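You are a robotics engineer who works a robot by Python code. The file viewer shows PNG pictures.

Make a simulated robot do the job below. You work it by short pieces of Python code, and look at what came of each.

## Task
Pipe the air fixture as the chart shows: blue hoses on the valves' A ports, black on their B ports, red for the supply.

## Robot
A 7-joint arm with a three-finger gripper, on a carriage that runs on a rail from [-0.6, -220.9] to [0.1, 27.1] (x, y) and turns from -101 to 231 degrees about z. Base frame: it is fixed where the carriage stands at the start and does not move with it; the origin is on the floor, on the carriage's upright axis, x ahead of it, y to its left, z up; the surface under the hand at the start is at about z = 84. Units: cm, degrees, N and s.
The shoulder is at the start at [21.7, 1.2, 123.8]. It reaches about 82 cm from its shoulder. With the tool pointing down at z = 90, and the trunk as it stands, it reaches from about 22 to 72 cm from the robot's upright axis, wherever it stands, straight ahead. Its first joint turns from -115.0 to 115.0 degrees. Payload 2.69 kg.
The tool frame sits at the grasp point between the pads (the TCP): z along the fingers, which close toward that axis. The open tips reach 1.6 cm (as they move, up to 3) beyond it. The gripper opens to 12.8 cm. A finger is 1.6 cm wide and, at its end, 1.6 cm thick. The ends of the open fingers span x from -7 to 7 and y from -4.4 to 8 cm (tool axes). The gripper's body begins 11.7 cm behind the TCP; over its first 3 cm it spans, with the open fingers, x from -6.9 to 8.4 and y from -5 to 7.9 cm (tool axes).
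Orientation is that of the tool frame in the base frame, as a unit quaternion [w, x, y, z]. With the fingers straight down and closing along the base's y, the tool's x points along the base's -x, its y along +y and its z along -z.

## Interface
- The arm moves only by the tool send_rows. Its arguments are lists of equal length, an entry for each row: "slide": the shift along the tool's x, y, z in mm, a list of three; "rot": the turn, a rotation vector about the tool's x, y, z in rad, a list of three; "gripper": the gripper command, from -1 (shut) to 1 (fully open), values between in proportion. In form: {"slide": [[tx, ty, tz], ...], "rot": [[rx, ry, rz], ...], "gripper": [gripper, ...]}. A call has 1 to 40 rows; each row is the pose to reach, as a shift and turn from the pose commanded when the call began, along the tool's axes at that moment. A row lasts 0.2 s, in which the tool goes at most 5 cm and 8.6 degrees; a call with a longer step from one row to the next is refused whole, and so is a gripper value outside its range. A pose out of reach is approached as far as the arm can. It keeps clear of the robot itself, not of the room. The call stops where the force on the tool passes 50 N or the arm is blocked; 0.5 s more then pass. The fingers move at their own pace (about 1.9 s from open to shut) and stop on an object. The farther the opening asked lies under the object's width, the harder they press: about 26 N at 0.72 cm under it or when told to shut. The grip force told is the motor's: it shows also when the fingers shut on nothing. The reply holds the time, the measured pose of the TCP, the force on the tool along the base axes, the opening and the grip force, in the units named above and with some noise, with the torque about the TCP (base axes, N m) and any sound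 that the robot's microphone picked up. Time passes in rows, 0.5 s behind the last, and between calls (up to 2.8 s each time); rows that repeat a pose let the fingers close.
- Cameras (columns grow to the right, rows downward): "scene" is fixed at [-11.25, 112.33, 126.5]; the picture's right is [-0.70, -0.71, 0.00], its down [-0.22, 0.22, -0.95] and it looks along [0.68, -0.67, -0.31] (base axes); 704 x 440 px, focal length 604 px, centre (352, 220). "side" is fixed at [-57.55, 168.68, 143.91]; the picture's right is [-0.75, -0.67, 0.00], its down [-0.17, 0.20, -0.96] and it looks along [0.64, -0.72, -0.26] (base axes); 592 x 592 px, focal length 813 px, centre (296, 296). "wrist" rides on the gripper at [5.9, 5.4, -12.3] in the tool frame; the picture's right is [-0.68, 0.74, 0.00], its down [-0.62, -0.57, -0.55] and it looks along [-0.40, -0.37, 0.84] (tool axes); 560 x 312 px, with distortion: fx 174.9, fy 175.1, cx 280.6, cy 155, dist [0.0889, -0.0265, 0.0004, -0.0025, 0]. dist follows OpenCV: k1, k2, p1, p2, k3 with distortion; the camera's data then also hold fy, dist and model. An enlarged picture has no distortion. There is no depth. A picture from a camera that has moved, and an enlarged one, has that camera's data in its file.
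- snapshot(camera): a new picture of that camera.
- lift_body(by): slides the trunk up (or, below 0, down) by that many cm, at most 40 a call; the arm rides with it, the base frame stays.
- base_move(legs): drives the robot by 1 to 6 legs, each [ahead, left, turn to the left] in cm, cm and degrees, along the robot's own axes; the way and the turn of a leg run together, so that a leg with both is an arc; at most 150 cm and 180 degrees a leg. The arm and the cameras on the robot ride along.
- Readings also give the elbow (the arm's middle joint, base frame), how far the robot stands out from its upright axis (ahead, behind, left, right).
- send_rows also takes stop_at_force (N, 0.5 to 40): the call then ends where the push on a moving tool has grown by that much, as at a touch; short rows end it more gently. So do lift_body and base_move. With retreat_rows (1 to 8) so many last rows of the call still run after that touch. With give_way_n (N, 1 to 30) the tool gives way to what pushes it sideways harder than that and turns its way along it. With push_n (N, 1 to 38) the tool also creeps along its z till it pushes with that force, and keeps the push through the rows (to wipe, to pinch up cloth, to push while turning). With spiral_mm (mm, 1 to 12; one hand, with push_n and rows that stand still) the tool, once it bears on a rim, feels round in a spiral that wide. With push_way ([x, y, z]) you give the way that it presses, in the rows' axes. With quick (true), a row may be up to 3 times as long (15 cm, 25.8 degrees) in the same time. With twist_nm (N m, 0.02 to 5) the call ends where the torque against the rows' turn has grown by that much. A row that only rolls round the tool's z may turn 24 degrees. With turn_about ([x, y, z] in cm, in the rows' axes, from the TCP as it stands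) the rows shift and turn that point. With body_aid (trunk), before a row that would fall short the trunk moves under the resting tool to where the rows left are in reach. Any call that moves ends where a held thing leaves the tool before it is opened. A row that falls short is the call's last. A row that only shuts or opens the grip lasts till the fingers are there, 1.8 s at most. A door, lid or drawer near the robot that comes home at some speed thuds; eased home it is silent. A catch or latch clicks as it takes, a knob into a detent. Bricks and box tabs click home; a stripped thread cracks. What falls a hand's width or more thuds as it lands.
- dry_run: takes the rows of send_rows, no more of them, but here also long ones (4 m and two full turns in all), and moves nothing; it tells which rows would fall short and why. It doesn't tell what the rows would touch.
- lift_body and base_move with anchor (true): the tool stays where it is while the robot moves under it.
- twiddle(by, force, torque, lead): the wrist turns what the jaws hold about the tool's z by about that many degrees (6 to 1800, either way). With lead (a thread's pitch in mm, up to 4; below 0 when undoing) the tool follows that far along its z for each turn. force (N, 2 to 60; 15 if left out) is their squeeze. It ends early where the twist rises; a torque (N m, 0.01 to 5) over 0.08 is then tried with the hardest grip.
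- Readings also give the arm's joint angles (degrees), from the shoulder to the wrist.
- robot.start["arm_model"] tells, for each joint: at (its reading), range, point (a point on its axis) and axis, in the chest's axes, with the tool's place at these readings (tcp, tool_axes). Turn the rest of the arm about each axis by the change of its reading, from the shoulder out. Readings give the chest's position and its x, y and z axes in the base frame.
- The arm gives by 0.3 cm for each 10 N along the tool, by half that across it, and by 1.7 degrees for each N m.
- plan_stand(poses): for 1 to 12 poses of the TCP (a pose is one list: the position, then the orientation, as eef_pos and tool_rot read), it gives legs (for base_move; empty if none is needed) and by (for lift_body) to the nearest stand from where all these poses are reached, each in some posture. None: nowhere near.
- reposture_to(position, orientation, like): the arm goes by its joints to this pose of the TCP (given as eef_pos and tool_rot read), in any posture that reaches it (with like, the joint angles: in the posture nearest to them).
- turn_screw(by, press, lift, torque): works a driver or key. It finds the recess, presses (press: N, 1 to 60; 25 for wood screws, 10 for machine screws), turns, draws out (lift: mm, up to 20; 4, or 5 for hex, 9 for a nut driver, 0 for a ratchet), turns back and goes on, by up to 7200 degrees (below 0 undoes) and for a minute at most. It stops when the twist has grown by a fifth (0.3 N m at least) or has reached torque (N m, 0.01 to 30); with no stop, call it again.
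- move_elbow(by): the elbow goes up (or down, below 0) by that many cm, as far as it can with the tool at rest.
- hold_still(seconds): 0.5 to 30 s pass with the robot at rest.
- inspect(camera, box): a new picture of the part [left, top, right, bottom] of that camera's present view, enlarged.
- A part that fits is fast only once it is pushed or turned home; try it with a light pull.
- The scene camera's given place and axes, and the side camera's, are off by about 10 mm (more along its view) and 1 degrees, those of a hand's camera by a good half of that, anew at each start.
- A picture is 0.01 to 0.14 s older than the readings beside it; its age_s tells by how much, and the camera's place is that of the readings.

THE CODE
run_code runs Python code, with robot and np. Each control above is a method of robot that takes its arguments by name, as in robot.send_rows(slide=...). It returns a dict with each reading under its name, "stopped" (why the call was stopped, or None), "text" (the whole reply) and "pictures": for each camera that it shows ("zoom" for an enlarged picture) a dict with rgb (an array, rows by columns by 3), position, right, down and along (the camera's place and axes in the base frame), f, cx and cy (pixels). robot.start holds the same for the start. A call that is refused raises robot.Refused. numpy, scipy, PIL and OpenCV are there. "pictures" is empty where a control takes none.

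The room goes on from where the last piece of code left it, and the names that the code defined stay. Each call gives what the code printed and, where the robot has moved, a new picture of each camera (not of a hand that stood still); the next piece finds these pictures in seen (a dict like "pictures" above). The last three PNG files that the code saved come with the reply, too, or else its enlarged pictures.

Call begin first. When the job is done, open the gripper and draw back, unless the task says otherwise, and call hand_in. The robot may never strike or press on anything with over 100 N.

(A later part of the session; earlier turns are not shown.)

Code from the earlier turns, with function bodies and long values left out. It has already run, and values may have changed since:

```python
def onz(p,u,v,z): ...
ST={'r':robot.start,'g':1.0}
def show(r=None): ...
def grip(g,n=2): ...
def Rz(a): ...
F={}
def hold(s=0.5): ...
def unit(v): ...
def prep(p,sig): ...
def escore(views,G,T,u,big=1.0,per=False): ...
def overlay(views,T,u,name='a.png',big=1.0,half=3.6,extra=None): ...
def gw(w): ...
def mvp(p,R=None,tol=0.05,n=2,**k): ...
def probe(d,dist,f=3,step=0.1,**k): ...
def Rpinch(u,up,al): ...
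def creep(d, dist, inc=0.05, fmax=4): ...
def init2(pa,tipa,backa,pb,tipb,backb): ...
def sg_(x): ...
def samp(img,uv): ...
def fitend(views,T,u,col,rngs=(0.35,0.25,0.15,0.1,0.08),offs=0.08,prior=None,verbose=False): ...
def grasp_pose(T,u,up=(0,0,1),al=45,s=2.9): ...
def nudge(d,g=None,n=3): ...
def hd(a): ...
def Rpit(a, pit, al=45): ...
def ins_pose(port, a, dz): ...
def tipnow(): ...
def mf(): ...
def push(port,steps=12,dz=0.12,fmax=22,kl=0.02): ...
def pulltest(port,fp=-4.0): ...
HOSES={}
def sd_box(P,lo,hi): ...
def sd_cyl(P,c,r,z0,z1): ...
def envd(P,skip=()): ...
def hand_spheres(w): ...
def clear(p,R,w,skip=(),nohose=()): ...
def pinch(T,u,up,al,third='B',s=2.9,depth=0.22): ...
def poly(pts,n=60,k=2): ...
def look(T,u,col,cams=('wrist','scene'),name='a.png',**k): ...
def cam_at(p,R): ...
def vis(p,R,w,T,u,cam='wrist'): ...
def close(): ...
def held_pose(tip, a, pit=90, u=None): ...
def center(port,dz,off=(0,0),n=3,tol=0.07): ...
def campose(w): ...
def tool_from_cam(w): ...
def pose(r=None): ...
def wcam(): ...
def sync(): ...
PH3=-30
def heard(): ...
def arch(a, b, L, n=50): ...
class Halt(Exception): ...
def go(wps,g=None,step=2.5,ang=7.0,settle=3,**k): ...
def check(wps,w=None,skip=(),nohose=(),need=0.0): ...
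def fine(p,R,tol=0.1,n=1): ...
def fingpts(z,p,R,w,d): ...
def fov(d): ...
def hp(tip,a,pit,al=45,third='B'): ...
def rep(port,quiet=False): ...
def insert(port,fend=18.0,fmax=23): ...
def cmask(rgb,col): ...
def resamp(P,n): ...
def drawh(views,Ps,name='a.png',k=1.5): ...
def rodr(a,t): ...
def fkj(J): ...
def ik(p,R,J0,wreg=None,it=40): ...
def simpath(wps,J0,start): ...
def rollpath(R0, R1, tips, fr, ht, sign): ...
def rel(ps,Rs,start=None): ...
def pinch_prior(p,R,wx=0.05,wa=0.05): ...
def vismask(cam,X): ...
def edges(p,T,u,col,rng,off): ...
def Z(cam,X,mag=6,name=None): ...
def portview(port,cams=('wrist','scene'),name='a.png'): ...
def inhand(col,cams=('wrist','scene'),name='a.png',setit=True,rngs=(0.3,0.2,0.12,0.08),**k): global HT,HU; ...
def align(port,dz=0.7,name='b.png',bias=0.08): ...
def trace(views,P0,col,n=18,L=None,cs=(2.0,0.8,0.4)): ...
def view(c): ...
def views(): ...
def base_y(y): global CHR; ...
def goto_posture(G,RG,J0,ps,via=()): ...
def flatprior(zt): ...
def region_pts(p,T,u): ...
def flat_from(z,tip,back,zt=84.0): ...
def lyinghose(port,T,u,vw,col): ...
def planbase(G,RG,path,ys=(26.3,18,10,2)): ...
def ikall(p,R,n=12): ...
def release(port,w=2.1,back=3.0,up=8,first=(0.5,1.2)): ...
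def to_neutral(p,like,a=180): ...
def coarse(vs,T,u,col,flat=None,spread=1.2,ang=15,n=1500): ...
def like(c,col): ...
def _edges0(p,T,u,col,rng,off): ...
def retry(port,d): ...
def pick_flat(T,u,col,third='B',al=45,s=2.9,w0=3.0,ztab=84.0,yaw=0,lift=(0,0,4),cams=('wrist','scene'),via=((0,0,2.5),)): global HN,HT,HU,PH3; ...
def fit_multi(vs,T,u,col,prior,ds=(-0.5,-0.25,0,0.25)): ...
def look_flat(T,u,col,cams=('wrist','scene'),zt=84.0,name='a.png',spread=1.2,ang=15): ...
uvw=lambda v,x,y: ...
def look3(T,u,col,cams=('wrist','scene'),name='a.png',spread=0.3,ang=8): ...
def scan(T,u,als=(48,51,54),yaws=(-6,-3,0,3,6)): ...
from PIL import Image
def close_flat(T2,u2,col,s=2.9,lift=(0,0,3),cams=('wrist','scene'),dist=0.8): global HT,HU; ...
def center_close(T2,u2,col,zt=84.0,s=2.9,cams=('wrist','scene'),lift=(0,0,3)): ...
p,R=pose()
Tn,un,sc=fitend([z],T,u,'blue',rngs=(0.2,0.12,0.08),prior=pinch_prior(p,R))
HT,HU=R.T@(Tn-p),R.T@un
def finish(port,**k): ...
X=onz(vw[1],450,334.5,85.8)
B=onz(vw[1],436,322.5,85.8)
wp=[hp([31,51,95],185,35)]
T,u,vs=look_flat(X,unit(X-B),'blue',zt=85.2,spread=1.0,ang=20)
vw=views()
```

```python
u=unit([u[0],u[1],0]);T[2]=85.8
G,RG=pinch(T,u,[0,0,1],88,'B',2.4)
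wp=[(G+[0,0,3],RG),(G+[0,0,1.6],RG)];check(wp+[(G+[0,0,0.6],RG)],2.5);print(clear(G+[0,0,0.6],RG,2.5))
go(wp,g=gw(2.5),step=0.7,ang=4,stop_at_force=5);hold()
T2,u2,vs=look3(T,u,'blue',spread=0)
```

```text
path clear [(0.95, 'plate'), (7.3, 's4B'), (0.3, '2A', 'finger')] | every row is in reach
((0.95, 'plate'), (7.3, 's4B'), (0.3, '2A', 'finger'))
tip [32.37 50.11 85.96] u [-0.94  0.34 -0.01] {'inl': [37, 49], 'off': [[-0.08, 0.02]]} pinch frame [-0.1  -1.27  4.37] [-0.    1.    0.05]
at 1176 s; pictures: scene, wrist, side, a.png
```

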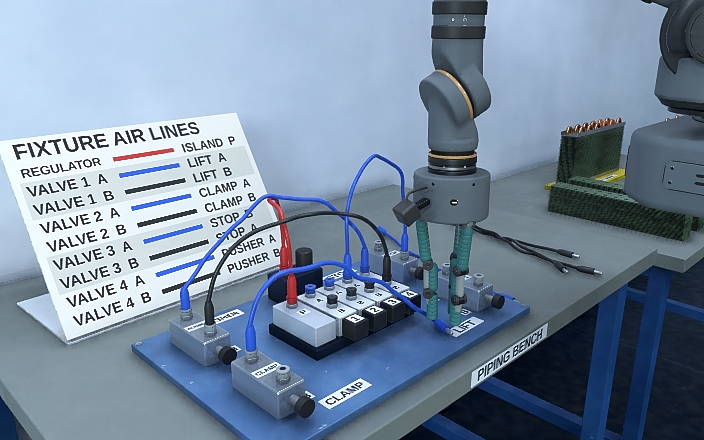

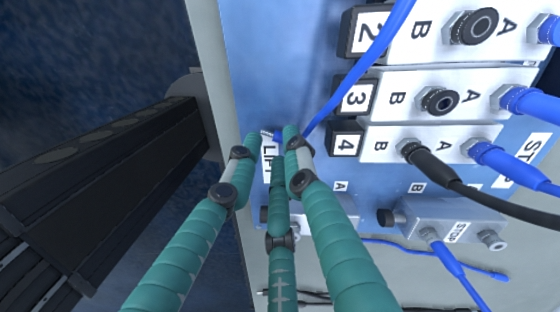

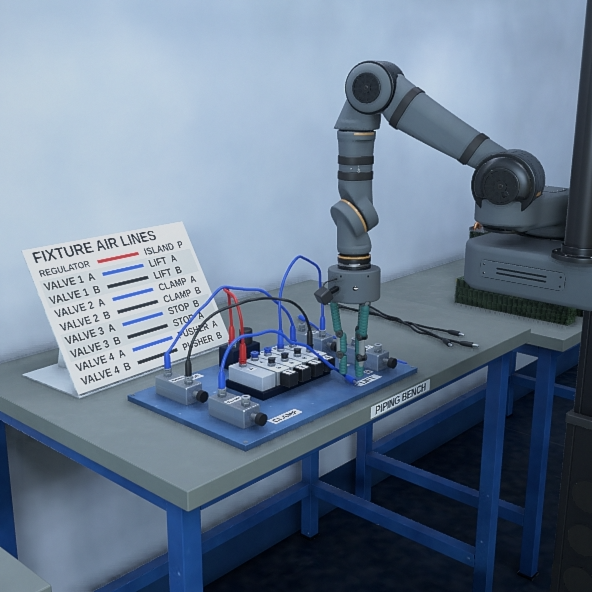

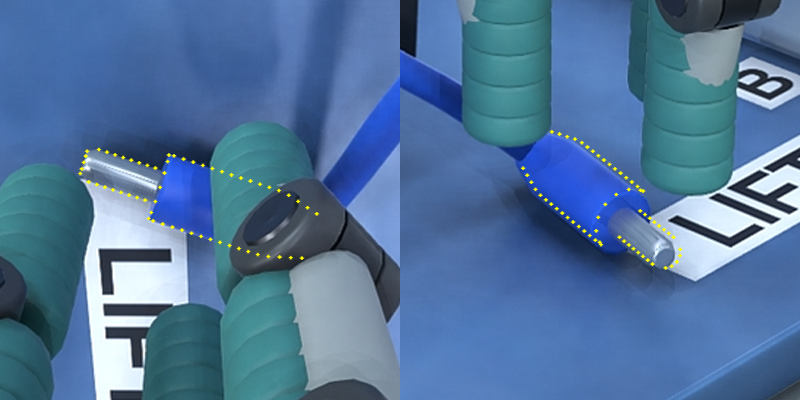

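```python
T,u=T2.copy(),unit([u2[0],u2[1],0]);T[2]=85.8
for al in (64,68,72):
  for s in (2.0,2.3,2.6):
    G,RG=pinch(T,u,[0,0,1],al,'B',s);print(al,s,clear(G+[0,0,0.6],RG,2.3),clear(G+[0,0,0.1],RG,1.9))
```

```text
64 2.0 ((0.59, 'sol'), (3.7, 's4B'), (0.0, '2A', 'finger')) ((0.2, 'plate'), (3.3, 's4B'), (-0.2, '2A', 'finger'))
64 2.3 ((0.35, 'sol'), (3.8, 's4B'), (-0.0, '2A', 'finger')) ((0.2, 'plate'), (3.4, 's4B'), (-0.2, '2A', 'finger'))
64 2.6 ((0.13, 'sol'), (3.9, 's4B'), (-0.2, '2A', 'finger')) ((0.06, 'sol'), (3.5, 's4B'), (-0.3, '2A', 'finger'))
68 2.0 ((0.7, 'plate'), (4.1, 's4B'), (0.2, '2A', 'finger')) ((0.24, 'plate'), (3.7, 's4B'), (-0.1, '2A', 'finger'))
68 2.3 ((0.59, 'sol'), (4.2, 's4B'), (0.1, '2A', 'finger')) ((0.24, 'plate'), (3.7, 's4B'), (-0.1, '2A', 'finger'))
68 2.6 ((0.31, 'sol'), (4.2, 's4B'), (-0.2, '2A', 'finger')) ((0.24, 'plate'), (3.8, 's4B'), (-0.2, '2A', 'finger'))
72 2.0 ((0.75, 'plate'), (4.6, 's4B'), (0.3, '2A', 'finger')) ((0.28, 'plate'), (4.2, 's4B'), (0.1, '2A', 'finger'))
72 2.3 ((0.75, 'plate'), (4.7, 's4B'), (0.2, '2A', 'finger')) ((0.28, 'plate'), (4.2, 's4B'), (0.0, '2A', 'finger'))
72 2.6 ((0.49, 'sol'), (4.7, 's4B'), (-0.0, '2A', 'finger')) ((0.28, 'plate'), (4.2, 's4B'), (-0.1, '2A', 'finger'))
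at 1176 s; pictures: none, as the robot has not moved
```

```python
G,RG=pinch(T,u,[0,0,1],70,'B',2.2)
wp=[(G+[0,0,1.6],RG),(G+[0,0,0.6],RG)];check(wp,2.3)
go(wp,g=gw(2.3),step=0.5,ang=4,stop_at_force=5);hold()
T2,u2,vs=look3(T,u,'blue',spread=0,name='b.png')
if np.linalg.norm((T2-T)[:2])<0.5: im=center_close(T2,u2,'blue',zt=85.2,s=2.2,lift=(0,0,1.0))
```

```text
path clear [(0.73, 'plate'), (4.4, 's4B'), (0.2, '2A', 'finger')] | every row is in reach
tip [32.57 50.07 85.79] u [-0.94  0.33 -0.02] {'inl': [32, 38], 'off': [[0.05, -0.04]]} pinch frame [ 0.   -1.65  2.84] [0.01 0.94 0.35]
centre by [ 0.08 -0.03  0.  ] height 0.4525696683058982
touch [34.64 49.19 88.39] [0.73 0.01 2.72]
t 1185.2 p [34.89 49.29 88.41] z [-0.32  0.11 -0.94] y [ 0.74  0.66 -0.17] F [-0.2, 0.2, 2.6] T [-0.02, 0.01, 0.02] w 1.59 ff 25.8 J [-59.2, 47.1, 59.0, 119.9, 24.7, 23.8, 25.4] stop None {}
tip [32.56 50.2  86.74] u [-0.93  0.36 -0.07] {'inl': [17, 18], 'off': [[0.02, -0.01]]} | pinch pt [ 0.01 -1.3   2.24] u [-0.02  0.92  0.4 ] angle 66.4 moved [0.12 0.   0.23]
at 1186 s; pictures: scene, wrist, side, b.png, a.png
```

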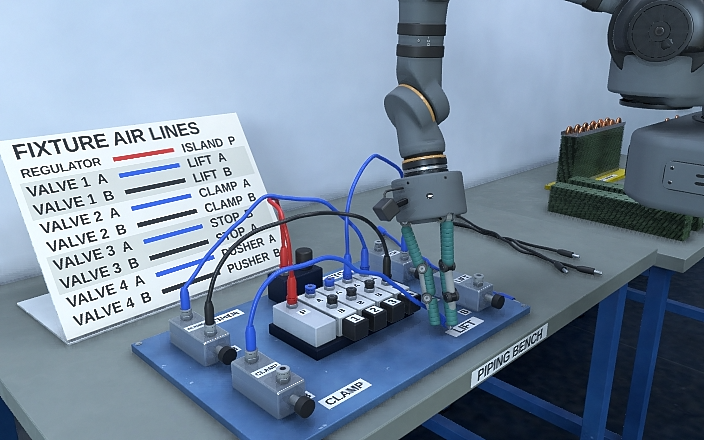

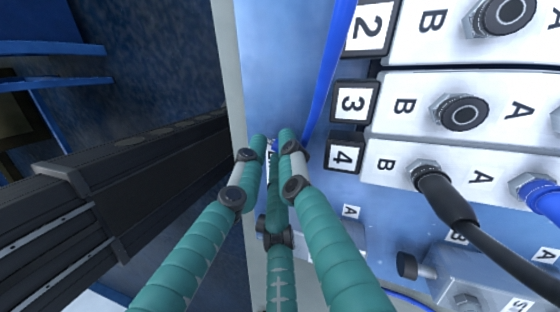

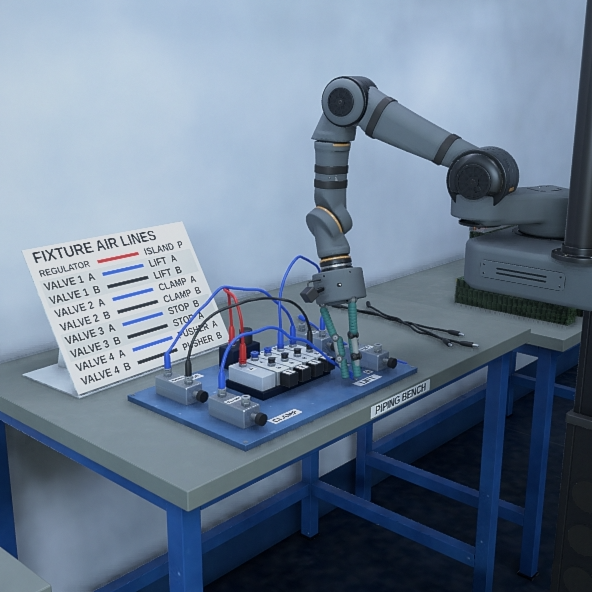

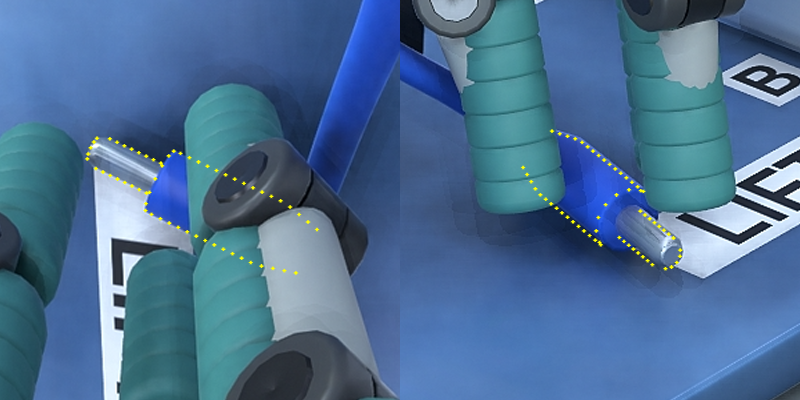

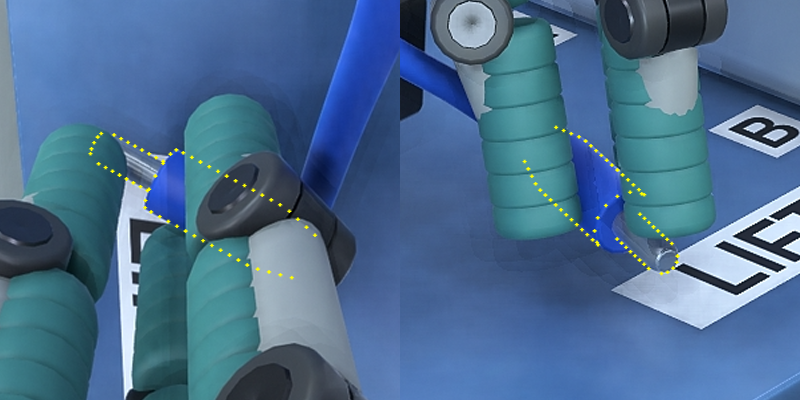

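```python
HOSES.pop('2A')
wp=[held_pose([31.5,47,86.8],205,4),held_pose([32.2,45,86.8],250,4),held_pose([32.2,45,86.25],250,4)]
print(simpath(wp,ST['r']['joint angles'],pose()));check(wp,1.6)
go(wp,step=0.5,ang=4,stop_at_force=5);hold();show()
im=inhand('blue')
```

```text
(0.02, 17, array([-63.,  25.,  56., 129., -57.,  19.,  45.]))
path clear [(0.49, 'plate'), (4.3, 's4B'), (-0.3, '4B', 'body')] | every row is in reach
t 1192.8 p [32.89 47.29 88.93] z [-0.07 -0.33 -0.94] y [-0.66  0.72 -0.21] F [-0.8, 0.6, -0.5] T [0.02, -0.03, -0.02] w 1.59 ff 25.6 J [-61.3, 23.7, 57.2, 128.8, -58.2, 18.0, 47.2] stop None {}
tip [32.18 44.98 86.17] u [-0.34 -0.94 -0.09] {'inl': [19, 19], 'off': [[0.02, 0.01]]} | pinch pt [ 0.01 -1.29  2.2 ] u [-0.02  0.91  0.42] angle 65.3 moved [-0.02  0.    0.02]
at 1193 s; pictures: scene, wrist, side, a.png
```

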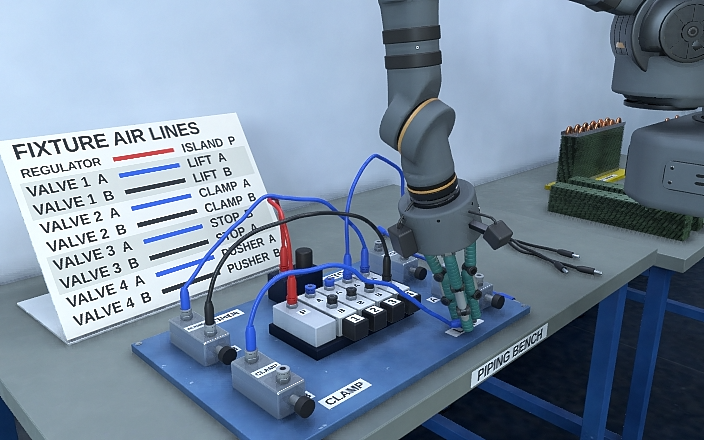

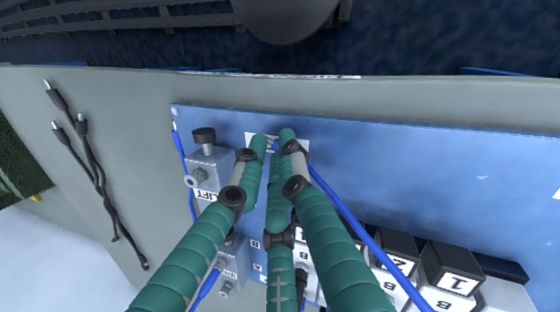

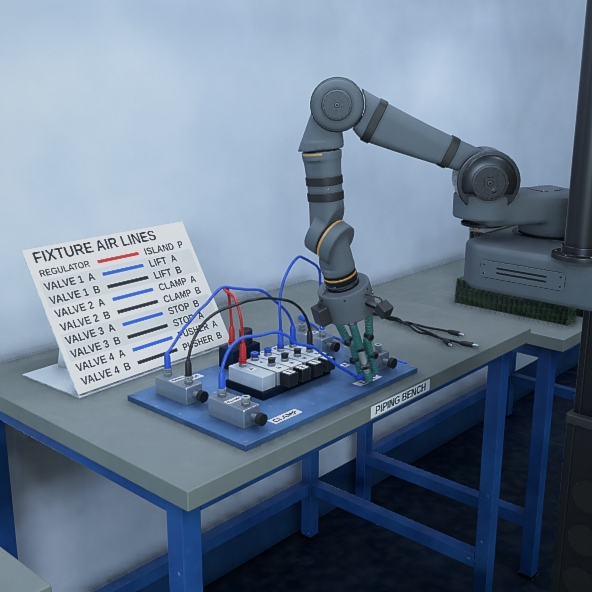

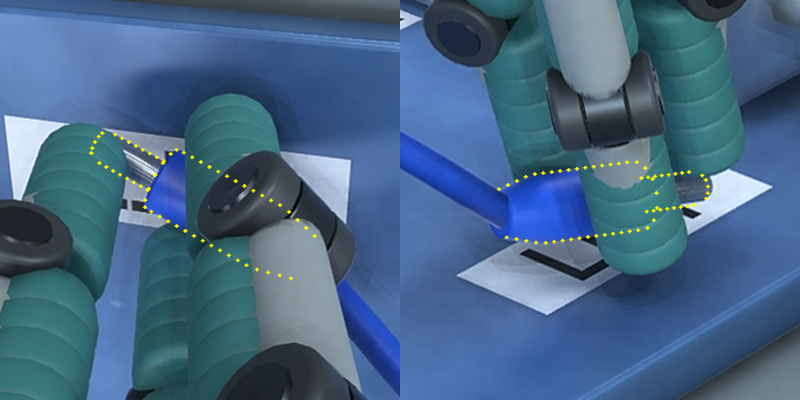

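```python
probe([0,0,-1],0.5,2.0,0.06);nudge([0,0,0.12]);sync();T,u=tipnow();grip(gw(2.05),2);hold()
T[2]=85.8;u=unit([u[0],u[1],0])
T2,u2,vs=look3(T,u,'blue',spread=0,name='b.png')
T,u=T2.copy(),unit([u2[0],u2[1],0]);T[2]=85.8
wp=[(lambda g:(g[0]+[0,0,0.28],g[1]))(pinch(T,u,[0,0,1],al,'B',s)) for al,s in ((65,2.4),(60,2.6),(55,2.8),(50,2.9),(44,2.9))]
check(wp,2.05)
go(wp,step=0.3,ang=2,stop_at_force=4);hold(0.5);show()
T2,u2,vs=look3(T,u,'blue',spread=0)
```

```text
tip [32.4  44.95 85.89] u [-0.25 -0.97 -0.02] {'inl': [20, 17], 'off': [[0.03, 0.01]]} pinch frame [-0.15 -1.44  2.22] [0.08 0.93 0.36]
path clear [(0.17, 'plate'), (3.3, 'sol'), (4.6, '4B', 'body')] | every row is in reach
t 1201.7 p [33.34 49.32 88.7 ] z [-0.18 -0.7  -0.69] y [-0.75  0.55 -0.36] F [-1.3, -0.1, -0.8] T [0.01, 0.03, 0.0] w 2.09 ff 0.0 J [-57.8, 7.2, 76.0, 89.4, -40.0, 69.8, 4.0] stop None {}
tip [32.61 44.48 85.23] u [-0.14 -0.97 -0.21] {'inl': [20, 13], 'off': [[0.01, -0.01]]} pinch frame [ 0.08 -0.7   3.42] [0.1  0.52 0.85]
at 1202 s; pictures: scene, wrist, side, b.png, a.png
```

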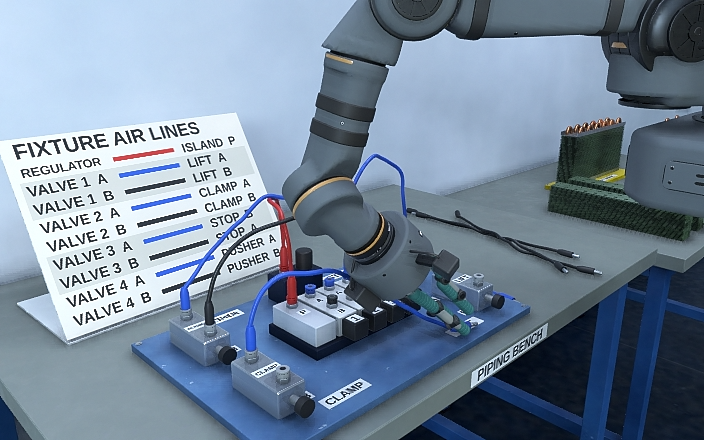

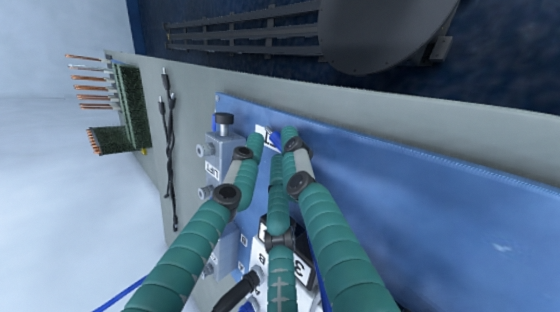

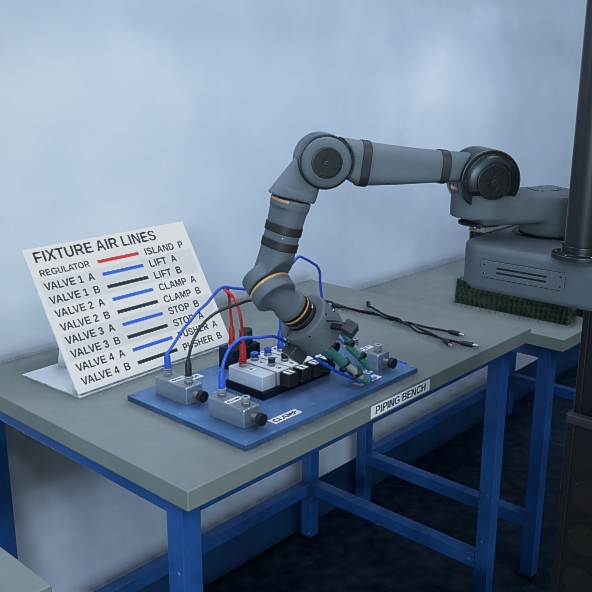

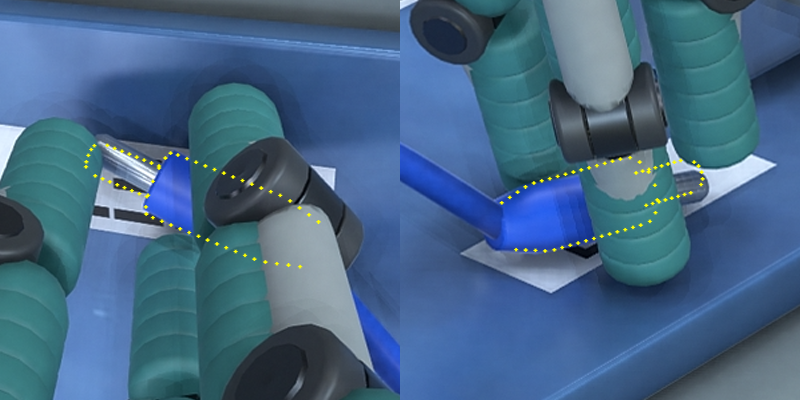

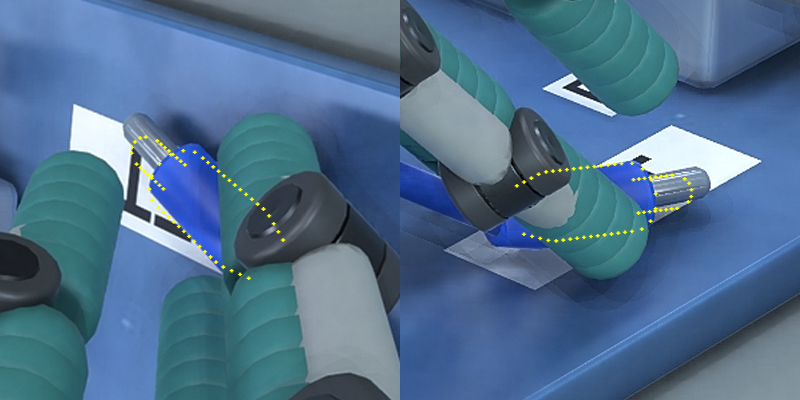

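```python
def multifit(vs,T,u,col,yaws=(-12,0,12),pits=(-10,0,10),alongs=(-0.5,0,0.5),prior=None,name='a.png'):
    best=[];a0=np.degrees(np.arctan2(u[1],u[0]));p0=np.degrees(np.arcsin(u[2]));C=T-2.9*u
    for y in yaws:
        for pt in pits:
            uu=hd(a0+y)*np.cos(np.radians(p0+pt))+[0,0,np.sin(np.radians(p0+pt))]
            for al in alongs:
                t,u_,sc=fitend(vs,C+(2.9+al)*uu,uu,col,rngs=(0.3,0.18,0.1,0.08),prior=prior);best.append((sum(sc['inl']),t,u_,sc))
    best.sort(key=lambda b:-b[0]);p,R=pose();Q=R@Rz(PH3-90)
    for b in best[:3]: print(b[0],b[1],b[2],b[3],'pinch frame',Q.T@(b[1]-2.9*b[2]-p),Q.T@b[2])
    overlay(vs,best[0][1],best[0][2],name);return best[0][1],best[0][2]
import time;t0=time.time()
T2,u2=multifit(vs,T,u,'blue',yaws=(-12,0),pits=(0,10),alongs=(0,0.5,1.0));print(time.time()-t0)
```

```text
62 [32.03 44.66 85.73] [-0.38 -0.92 -0.01] {'inl': [35, 27], 'off': [[-0.02, 0.02]]} pinch frame [ 0.17 -0.83  3.42] [-0.14  0.68  0.72]
62 [32.03 44.67 85.73] [-0.38 -0.92 -0.01] {'inl': [35, 27], 'off': [[-0.02, 0.02]]} pinch frame [ 0.17 -0.83  3.42] [-0.14  0.68  0.72]
62 [32.03 44.66 85.72] [-0.38 -0.92 -0.01] {'inl': [35, 27], 'off': [[-0.02, 0.02]]} pinch frame [ 0.17 -0.83  3.43] [-0.14  0.68  0.72]
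12.635323524475098
at 1202 s; pictures: a.png
```

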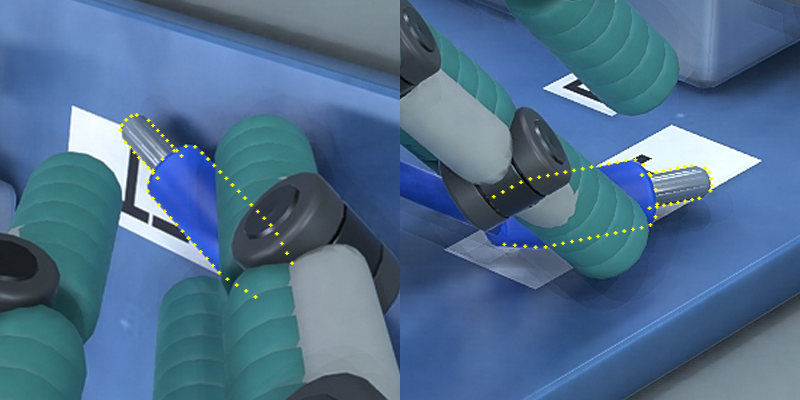

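```python
T,u=T2.copy(),unit([u2[0],u2[1],0]);T[2]=85.8
G,RG=pinch(T,u,[0,0,1],44,'B',2.85);wp=[(G+[0,0,0.3],RG)];check(wp,2.05)
go(wp,step=0.2,ang=2,stop_at_force=4);hold(0.5)
vs=[Z(c,T-2.2*u,4 if c=='wrist' else 6) for c in ('wrist','scene')]
T2,u2=multifit(vs,T,u,'blue',yaws=(-8,0,8),pits=(0,),alongs=(-0.4,0,0.4),name='b.png')
```

```text
path clear [(0.19, 'plate'), (2.4, 'sol'), (2.9, '4B', 'body')] | every row is in reach
57 [31.84 45.06 85.84] [-0.5  -0.87 -0.01] {'inl': [28, 29], 'off': [[0.0, -0.01]]} pinch frame [ 0.1  -1.06  2.6 ] [-0.14  0.68  0.72]
54 [31.85 45.05 85.83] [-0.5  -0.87 -0.01] {'inl': [26, 28], 'off': [[0.0, -0.02]]} pinch frame [ 0.11 -1.06  2.61] [-0.13  0.68  0.72]
44 [32.15 44.74 85.57] [-0.4  -0.91 -0.05] {'inl': [19, 25], 'off': [[0.06, -0.06]]} pinch frame [ 0.19 -1.04  2.81] [-0.02  0.66  0.75]
at 1204 s; pictures: scene, wrist, side, b.png
```

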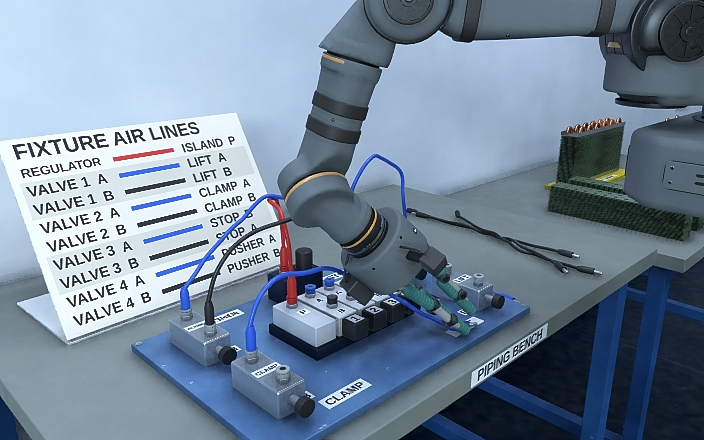

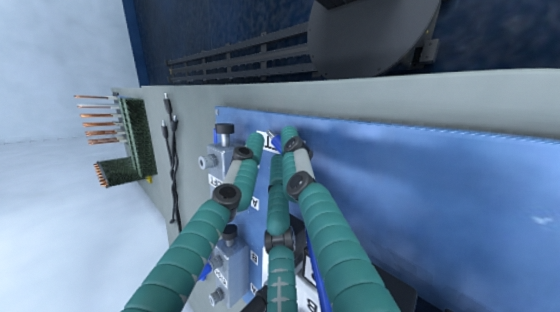

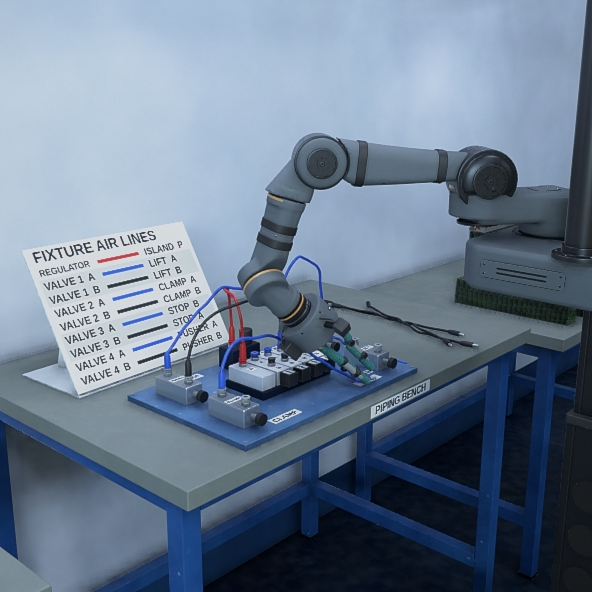

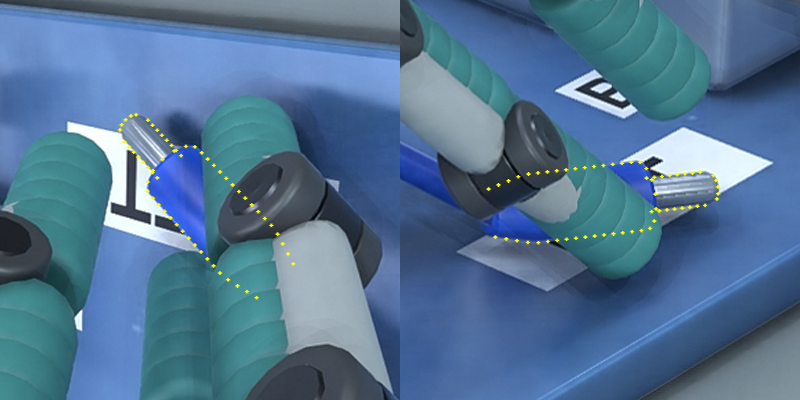

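```python
p,R=sync();Q=R@Rz(PH3-90);h=unit([Q[0,2],Q[1,2],0]);nudge(-0.3*h+0.05*Q[:,0],g=gw(1.85),n=4);hold()
vs=[Z(c,T2-2.2*u2,4 if c=='wrist' else 6) for c in ('wrist','scene')]
T2,u2=multifit(vs,T2,u2,'blue',yaws=(0,6),pits=(0,),alongs=(-0.3,0,0.3),name='b.png')
T2[2]=85.8;im=close_flat(T2,h,'blue',lift=(0,0,3),dist=0.8)
```

```text
37 [31.79 45.53 86.06] [-0.53 -0.84  0.05] {'inl': [18, 19], 'off': [[0.08, -0.06]]} pinch frame [-0.05 -1.08  2.56] [-0.17  0.72  0.68]
36 [31.79 45.53 86.06] [-0.54 -0.84  0.05] {'inl': [17, 19], 'off': [[0.07, -0.06]]} pinch frame [-0.05 -1.08  2.56] [-0.18  0.72  0.68]
36 [31.79 45.53 86.07] [-0.53 -0.84  0.05] {'inl': [17, 19], 'off': [[0.07, -0.06]]} pinch frame [-0.06 -1.08  2.55] [-0.17  0.72  0.68]
touch [33.86 49.04 88.48] [-1.05  1.51  2.69]
t 1208.9 p [33.86 49.06 88.3 ] z [-0.28 -0.67 -0.69] y [-0.67  0.65 -0.36] F [0.3, -0.1, 0.3] T [-0.05, -0.03, 0.03] w 1.63 ff 26.3 J [-55.2, 8.3, 77.9, 84.7, -37.2, 74.1, 2.3] stop None {}
tip [32.12 45.15 88.56] u [-0.45 -0.89 -0.04] {'inl': [22, 26], 'off': [[0.04, -0.07]]} | pinch pt [-0.02 -0.85  2.71] u [-0.08  0.66  0.75] angle 41.4 moved [0.26 0.13 0.22]
at 1211 s; pictures: scene, wrist, side, b.png, a.png
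```

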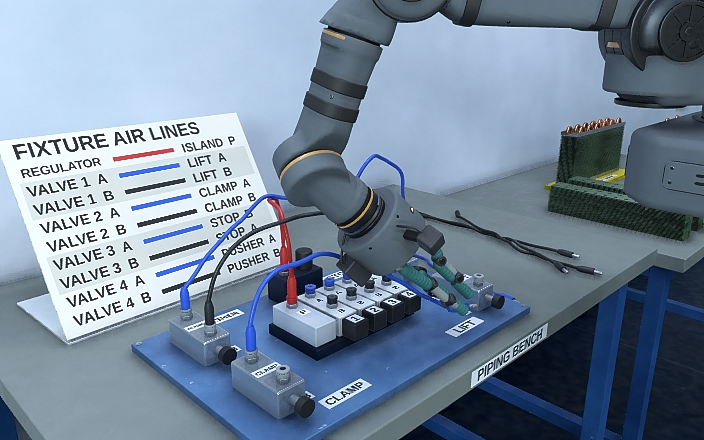

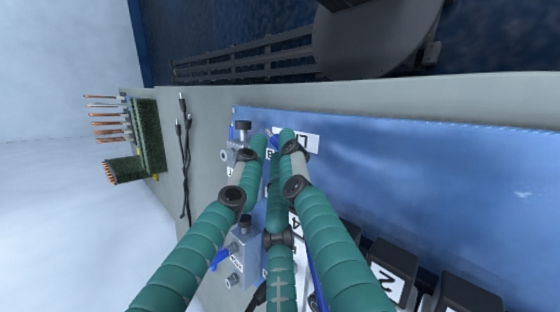

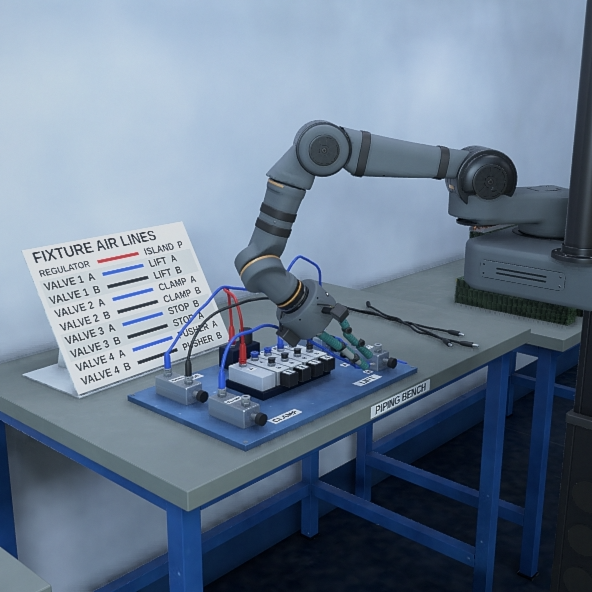

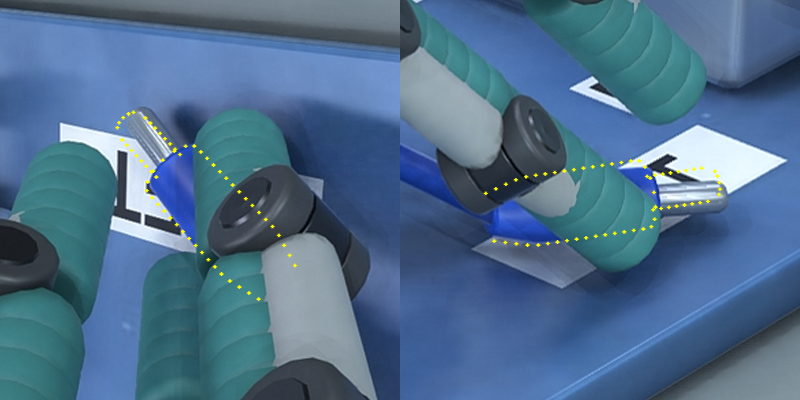

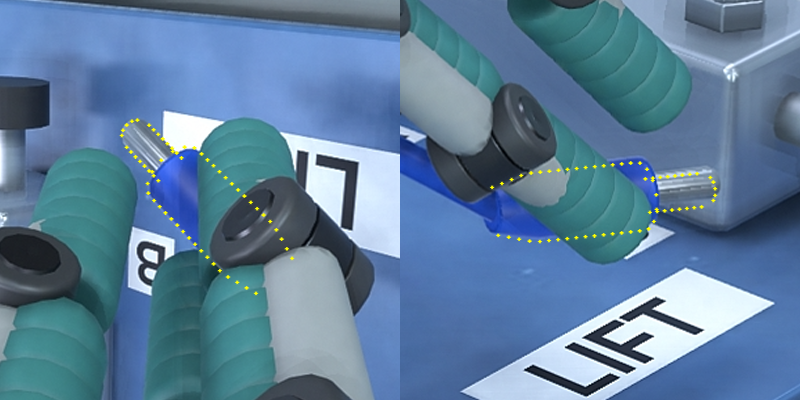

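```python
wp=[held_pose([31.5,47,95],245,5),held_pose([32,52,104],225,35)]
print(simpath(wp,ST['r']['joint angles'],pose()));check(wp,1.6)
go(wp,step=1.0,ang=4,stop_at_force=6);hold()
def inhand2(col,cams=('wrist','scene'),name='a.png',setit=True,**k):
    global HT,HU
    sync();T,u=tipnow();vs=[Z(c,T-2.2*u,4 if c=='wrist' else 6) for c in cams];p,R=pose();T,u=tipnow()
    kk=dict(yaws=(-7,0,7),pits=(-6,0,6),alongs=(0,));kk.update(k)
    T,u=multifit(vs,T,u,col,prior=pinch_prior(p,R),name=name,**kk);ht,hu=R.T@(T-p),R.T@u
    print('angle',round(np.degrees(np.arctan2(np.hypot(hu[0],hu[1]),hu[2])),1),'moved',ht-HT);ST['oldH']=(HT,HU)
    if setit: HT,HU=ht,hu
inhand2('blue')
```

```text
(0.0, 26, array([-59.,  16.,  20., 121., -24.,  62.,  17.]))
path clear [(2.37, 'sol'), (5.9, 'sol'), (3.0, '4B', 'body')] | every row is in reach
68 [ 31.82  51.78 104.34] [-0.61 -0.58 -0.54] {'inl': [29, 39], 'off': [[-0.01, 0.0]]} pinch frame [-0.01 -0.9   2.66] [-0.09  0.68  0.72]
68 [ 31.82  51.78 104.34] [-0.61 -0.58 -0.54] {'inl': [29, 39], 'off': [[-0.01, -0.0]]} pinch frame [-0.01 -0.9   2.66] [-0.09  0.68  0.72]
68 [ 31.82  51.77 104.34] [-0.61 -0.58 -0.54] {'inl': [29, 39], 'off': [[-0.01, -0.0]]} pinch frame [-0.01 -0.9   2.66] [-0.09  0.68  0.72]
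angle 43.7 moved [ 0.04  0.01 -0.13]
at 1219 s; pictures: scene, wrist, side, a.png
```

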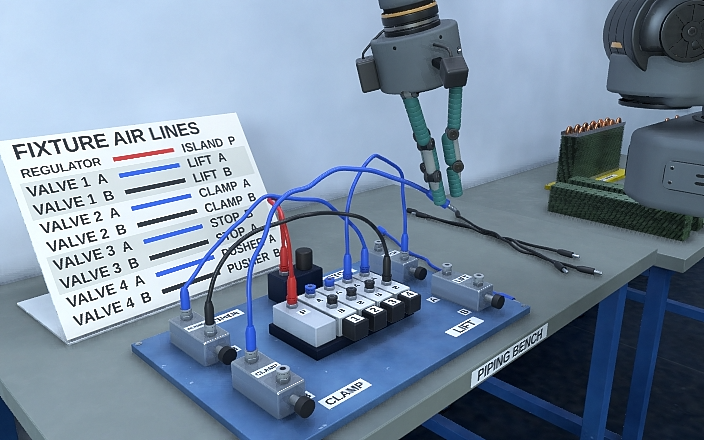

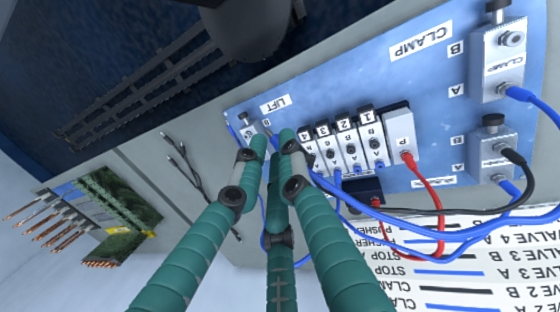

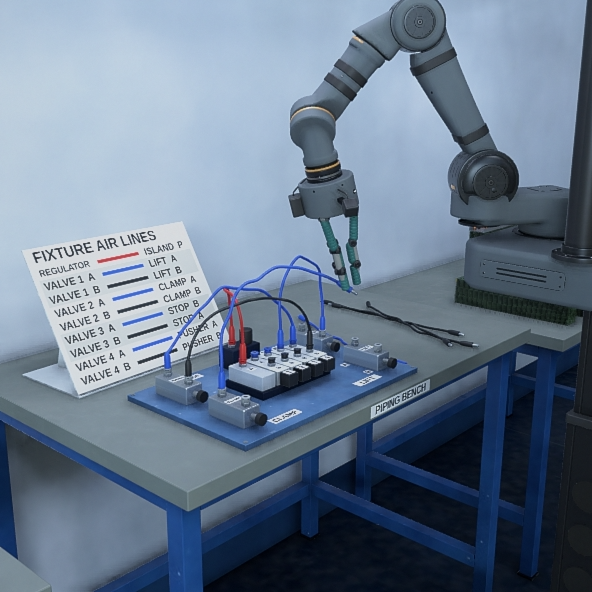

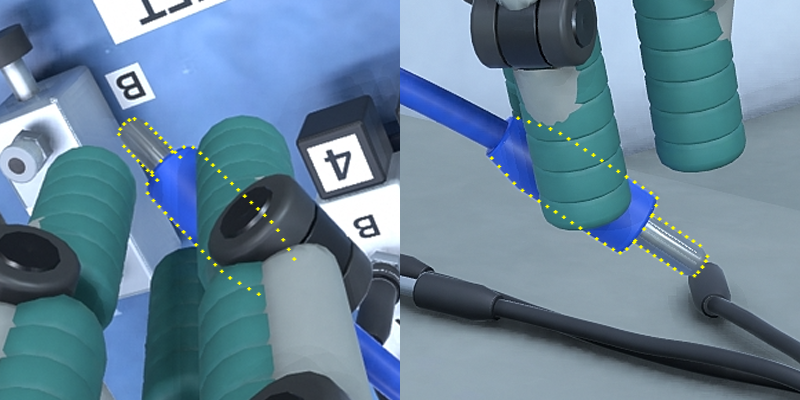

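```python
sync();T,u=tipnow();vs=[Z(c,T-2.2*u,4 if c=='wrist' else 6) for c in ('wrist','scene','side')];p,R=pose();T,u=tipnow()
T,u=multifit(vs,T,u,'blue',prior=pinch_prior(p,R,0.1,0.3),yaws=(-5,0),pits=(0,),alongs=(0,));HT,HU=R.T@(T-p),R.T@u
for a in (160,165,170,175,180,185,190,195):
    print(a,clear(*held_pose(F['2A']-[0,0,1.45],a),1.63,skip=('2A',)),clear(*held_pose(F['2A']-[0,0,1.3],a),2.1,skip=('2A',))[0],clear(*held_pose(F['2A']-[0,0,1.45],a),1.63)[0])
```

```text
106 [ 31.79  51.79 104.35] [-0.62 -0.57 -0.54] {'inl': [30, 38, 38], 'off': [[-0.01, 0.0], [-0.0, 0.0]]} pinch frame [ 0.02 -0.9   2.66] [-0.11  0.69  0.72]
104 [ 31.8   51.79 104.35] [-0.62 -0.57 -0.54] {'inl': [28, 38, 38], 'off': [[-0.01, 0.0], [-0.0, 0.0]]} pinch frame [ 0.02 -0.9   2.66] [-0.11  0.69  0.72]
160 ((0.31, 'f2A'), (6.7, 'sCLAMPA'), (1.9, '3A', 'finger')) (0.48, 'f2A') (0.31, 'f2A')
165 ((0.31, 'f2A'), (7.3, 'sCLAMPA'), (1.8, '3A', 'finger')) (0.48, 'f2A') (0.31, 'f2A')
170 ((0.31, 'f2A'), (8.1, 'sCLAMPA'), (1.8, '3A', 'finger')) (0.47, 'f2B') (0.31, 'f2A')
175 ((0.31, 'f2A'), (9.0, 'sCLAMPA'), (1.7, '3A', 'finger')) (0.37, 'f2B') (0.31, 'f2A')
180 ((0.31, 'f2A'), (10.1, 'sCLAMPA'), (1.6, '3A', 'finger')) (0.3, 'f2B') (0.31, 'f2A')
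185 ((0.31, 'f2A'), (10.3, 'sol'), (1.5, '4B', 'finger')) (0.29, 'f2B') (0.31, 'f2A')
190 ((0.31, 'f2A'), (10.2, 'sol'), (1.1, '4B', 'finger')) (0.32, 'f2B') (0.31, 'f2A')
195 ((0.31, 'f2A'), (9.9, 's4B'), (0.8, '4B', 'finger')) (0.39, 'f2B') (0.31, 'f2A')
at 1219 s; pictures: a.png
```

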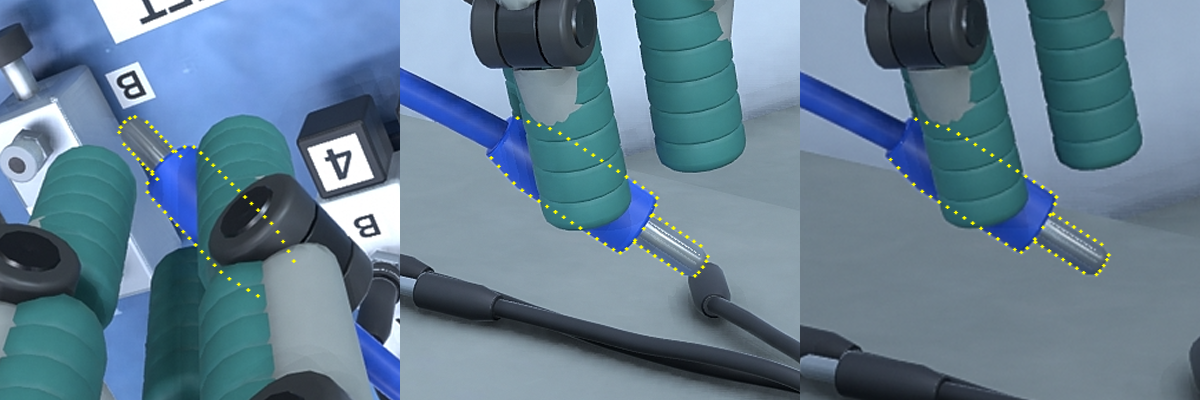

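```python
wp=[held_pose([33,56,101],195,65),held_pose([37,59,95],172,90),held_pose([43,58.5,93.3],170,90)]
print(simpath(wp,ST['r']['joint angles'],pose()));check(wp,1.6)
go(wp,step=1.0,ang=4,stop_at_force=6);hold();show()
vw=views();Image.fromarray(vw[0]['rgb']).resize((1120,624)).save('a.png')
```

```text
(1.6, 2, array([-108.,   58.,   55.,  113., -106.,   49.,  170.]))
path clear [(3.94, 'f2B'), (13.3, 'fCLAMPB'), (4.4, '4B', 'finger')] | every row is in reach
t 1230.9 p [40.7  59.54 97.4 ] z [ 0.64 -0.27 -0.72] y [0.6  0.76 0.24] F [0.0, -0.3, 0.2] T [-0.01, 0.0, -0.03] w 1.63 ff 25.9 J [12.7, -100.8, 67.6, 76.1, -67.3, 76.2, 141.6] stop None {}
at 1231 s; pictures: scene, wrist, side, a.png
```

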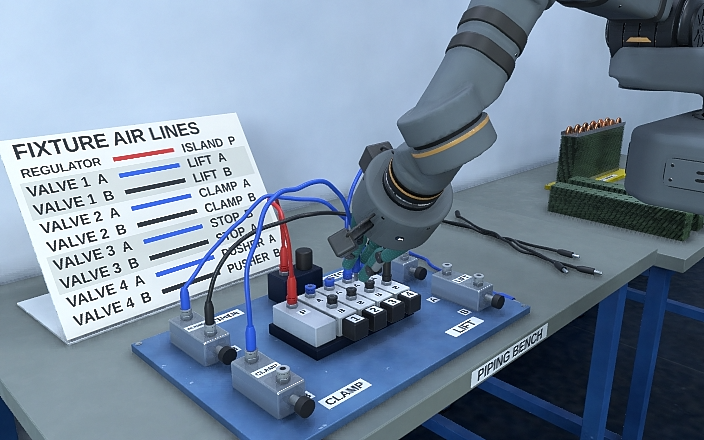

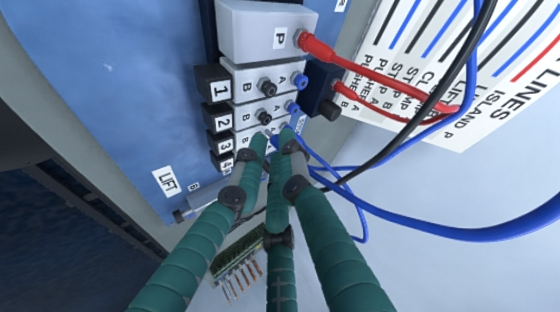

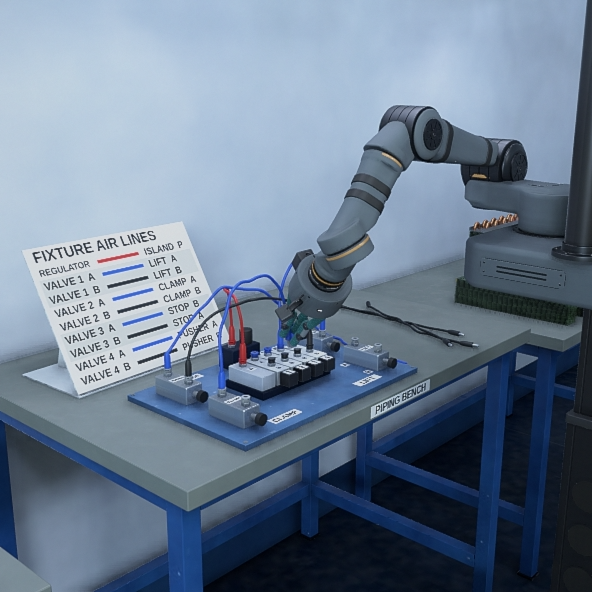

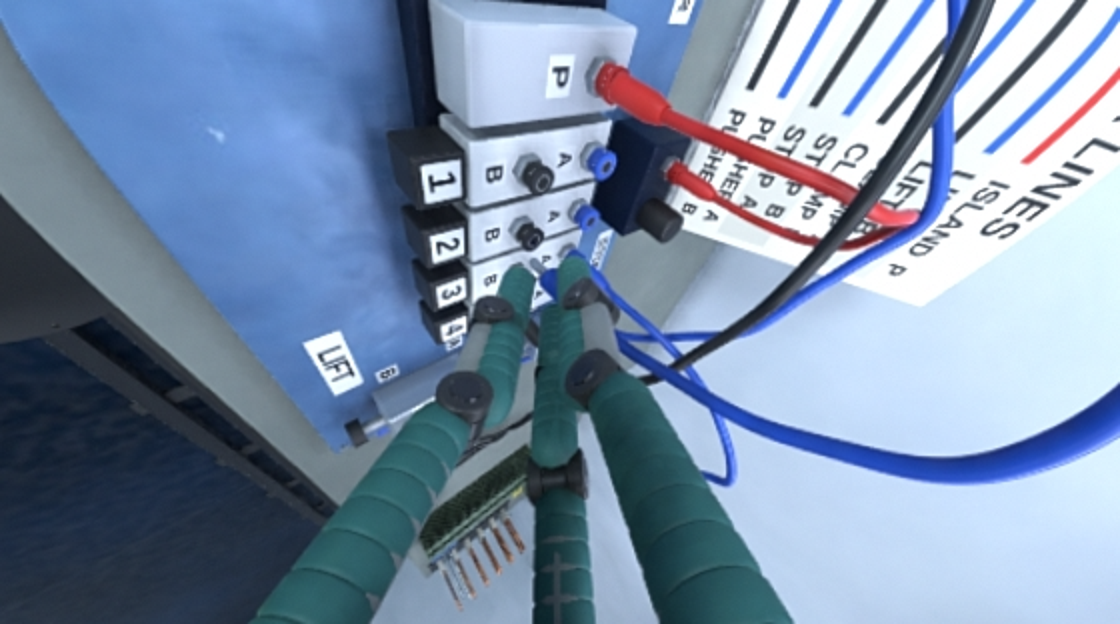

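```python
sync();wp=[held_pose(F['2A']+[0,0,1.7],170,90)]
check(wp+[held_pose(F['2A']-[0,0,2.0],170,90)],1.6,need=-1)
go(wp,step=0.5,ang=4,stop_at_force=4);hold();show()
im=inhand('blue',cams=('wrist',),setit=False,rngs=(0.15,0.1,0.08))
```

```text
path clear [(-0.0, 'island'), (7.7, 'sCLAMPA'), (0.5, '4B', 'finger')] | every row is in reach
t 1235.3 p [47.09 58.48 97.03] z [ 0.64 -0.27 -0.72] y [0.6  0.76 0.24] F [-0.6, -0.2, 0.6] T [-0.03, 0.02, -0.01] w 1.63 ff 26.1 J [15.4, -95.2, 68.6, 74.4, -70.7, 72.2, 138.6] stop None {}
tip [49.25 57.4  93.04] u [-0.   -0.05 -1.  ] {'inl': [27], 'off': []} | pinch pt [-0.01 -0.9   2.64] u [-0.07  0.68  0.73] angle 43.3 moved [-0.06 -0.07  0.01]
at 1237 s; pictures: scene, wrist, side, a.png
```

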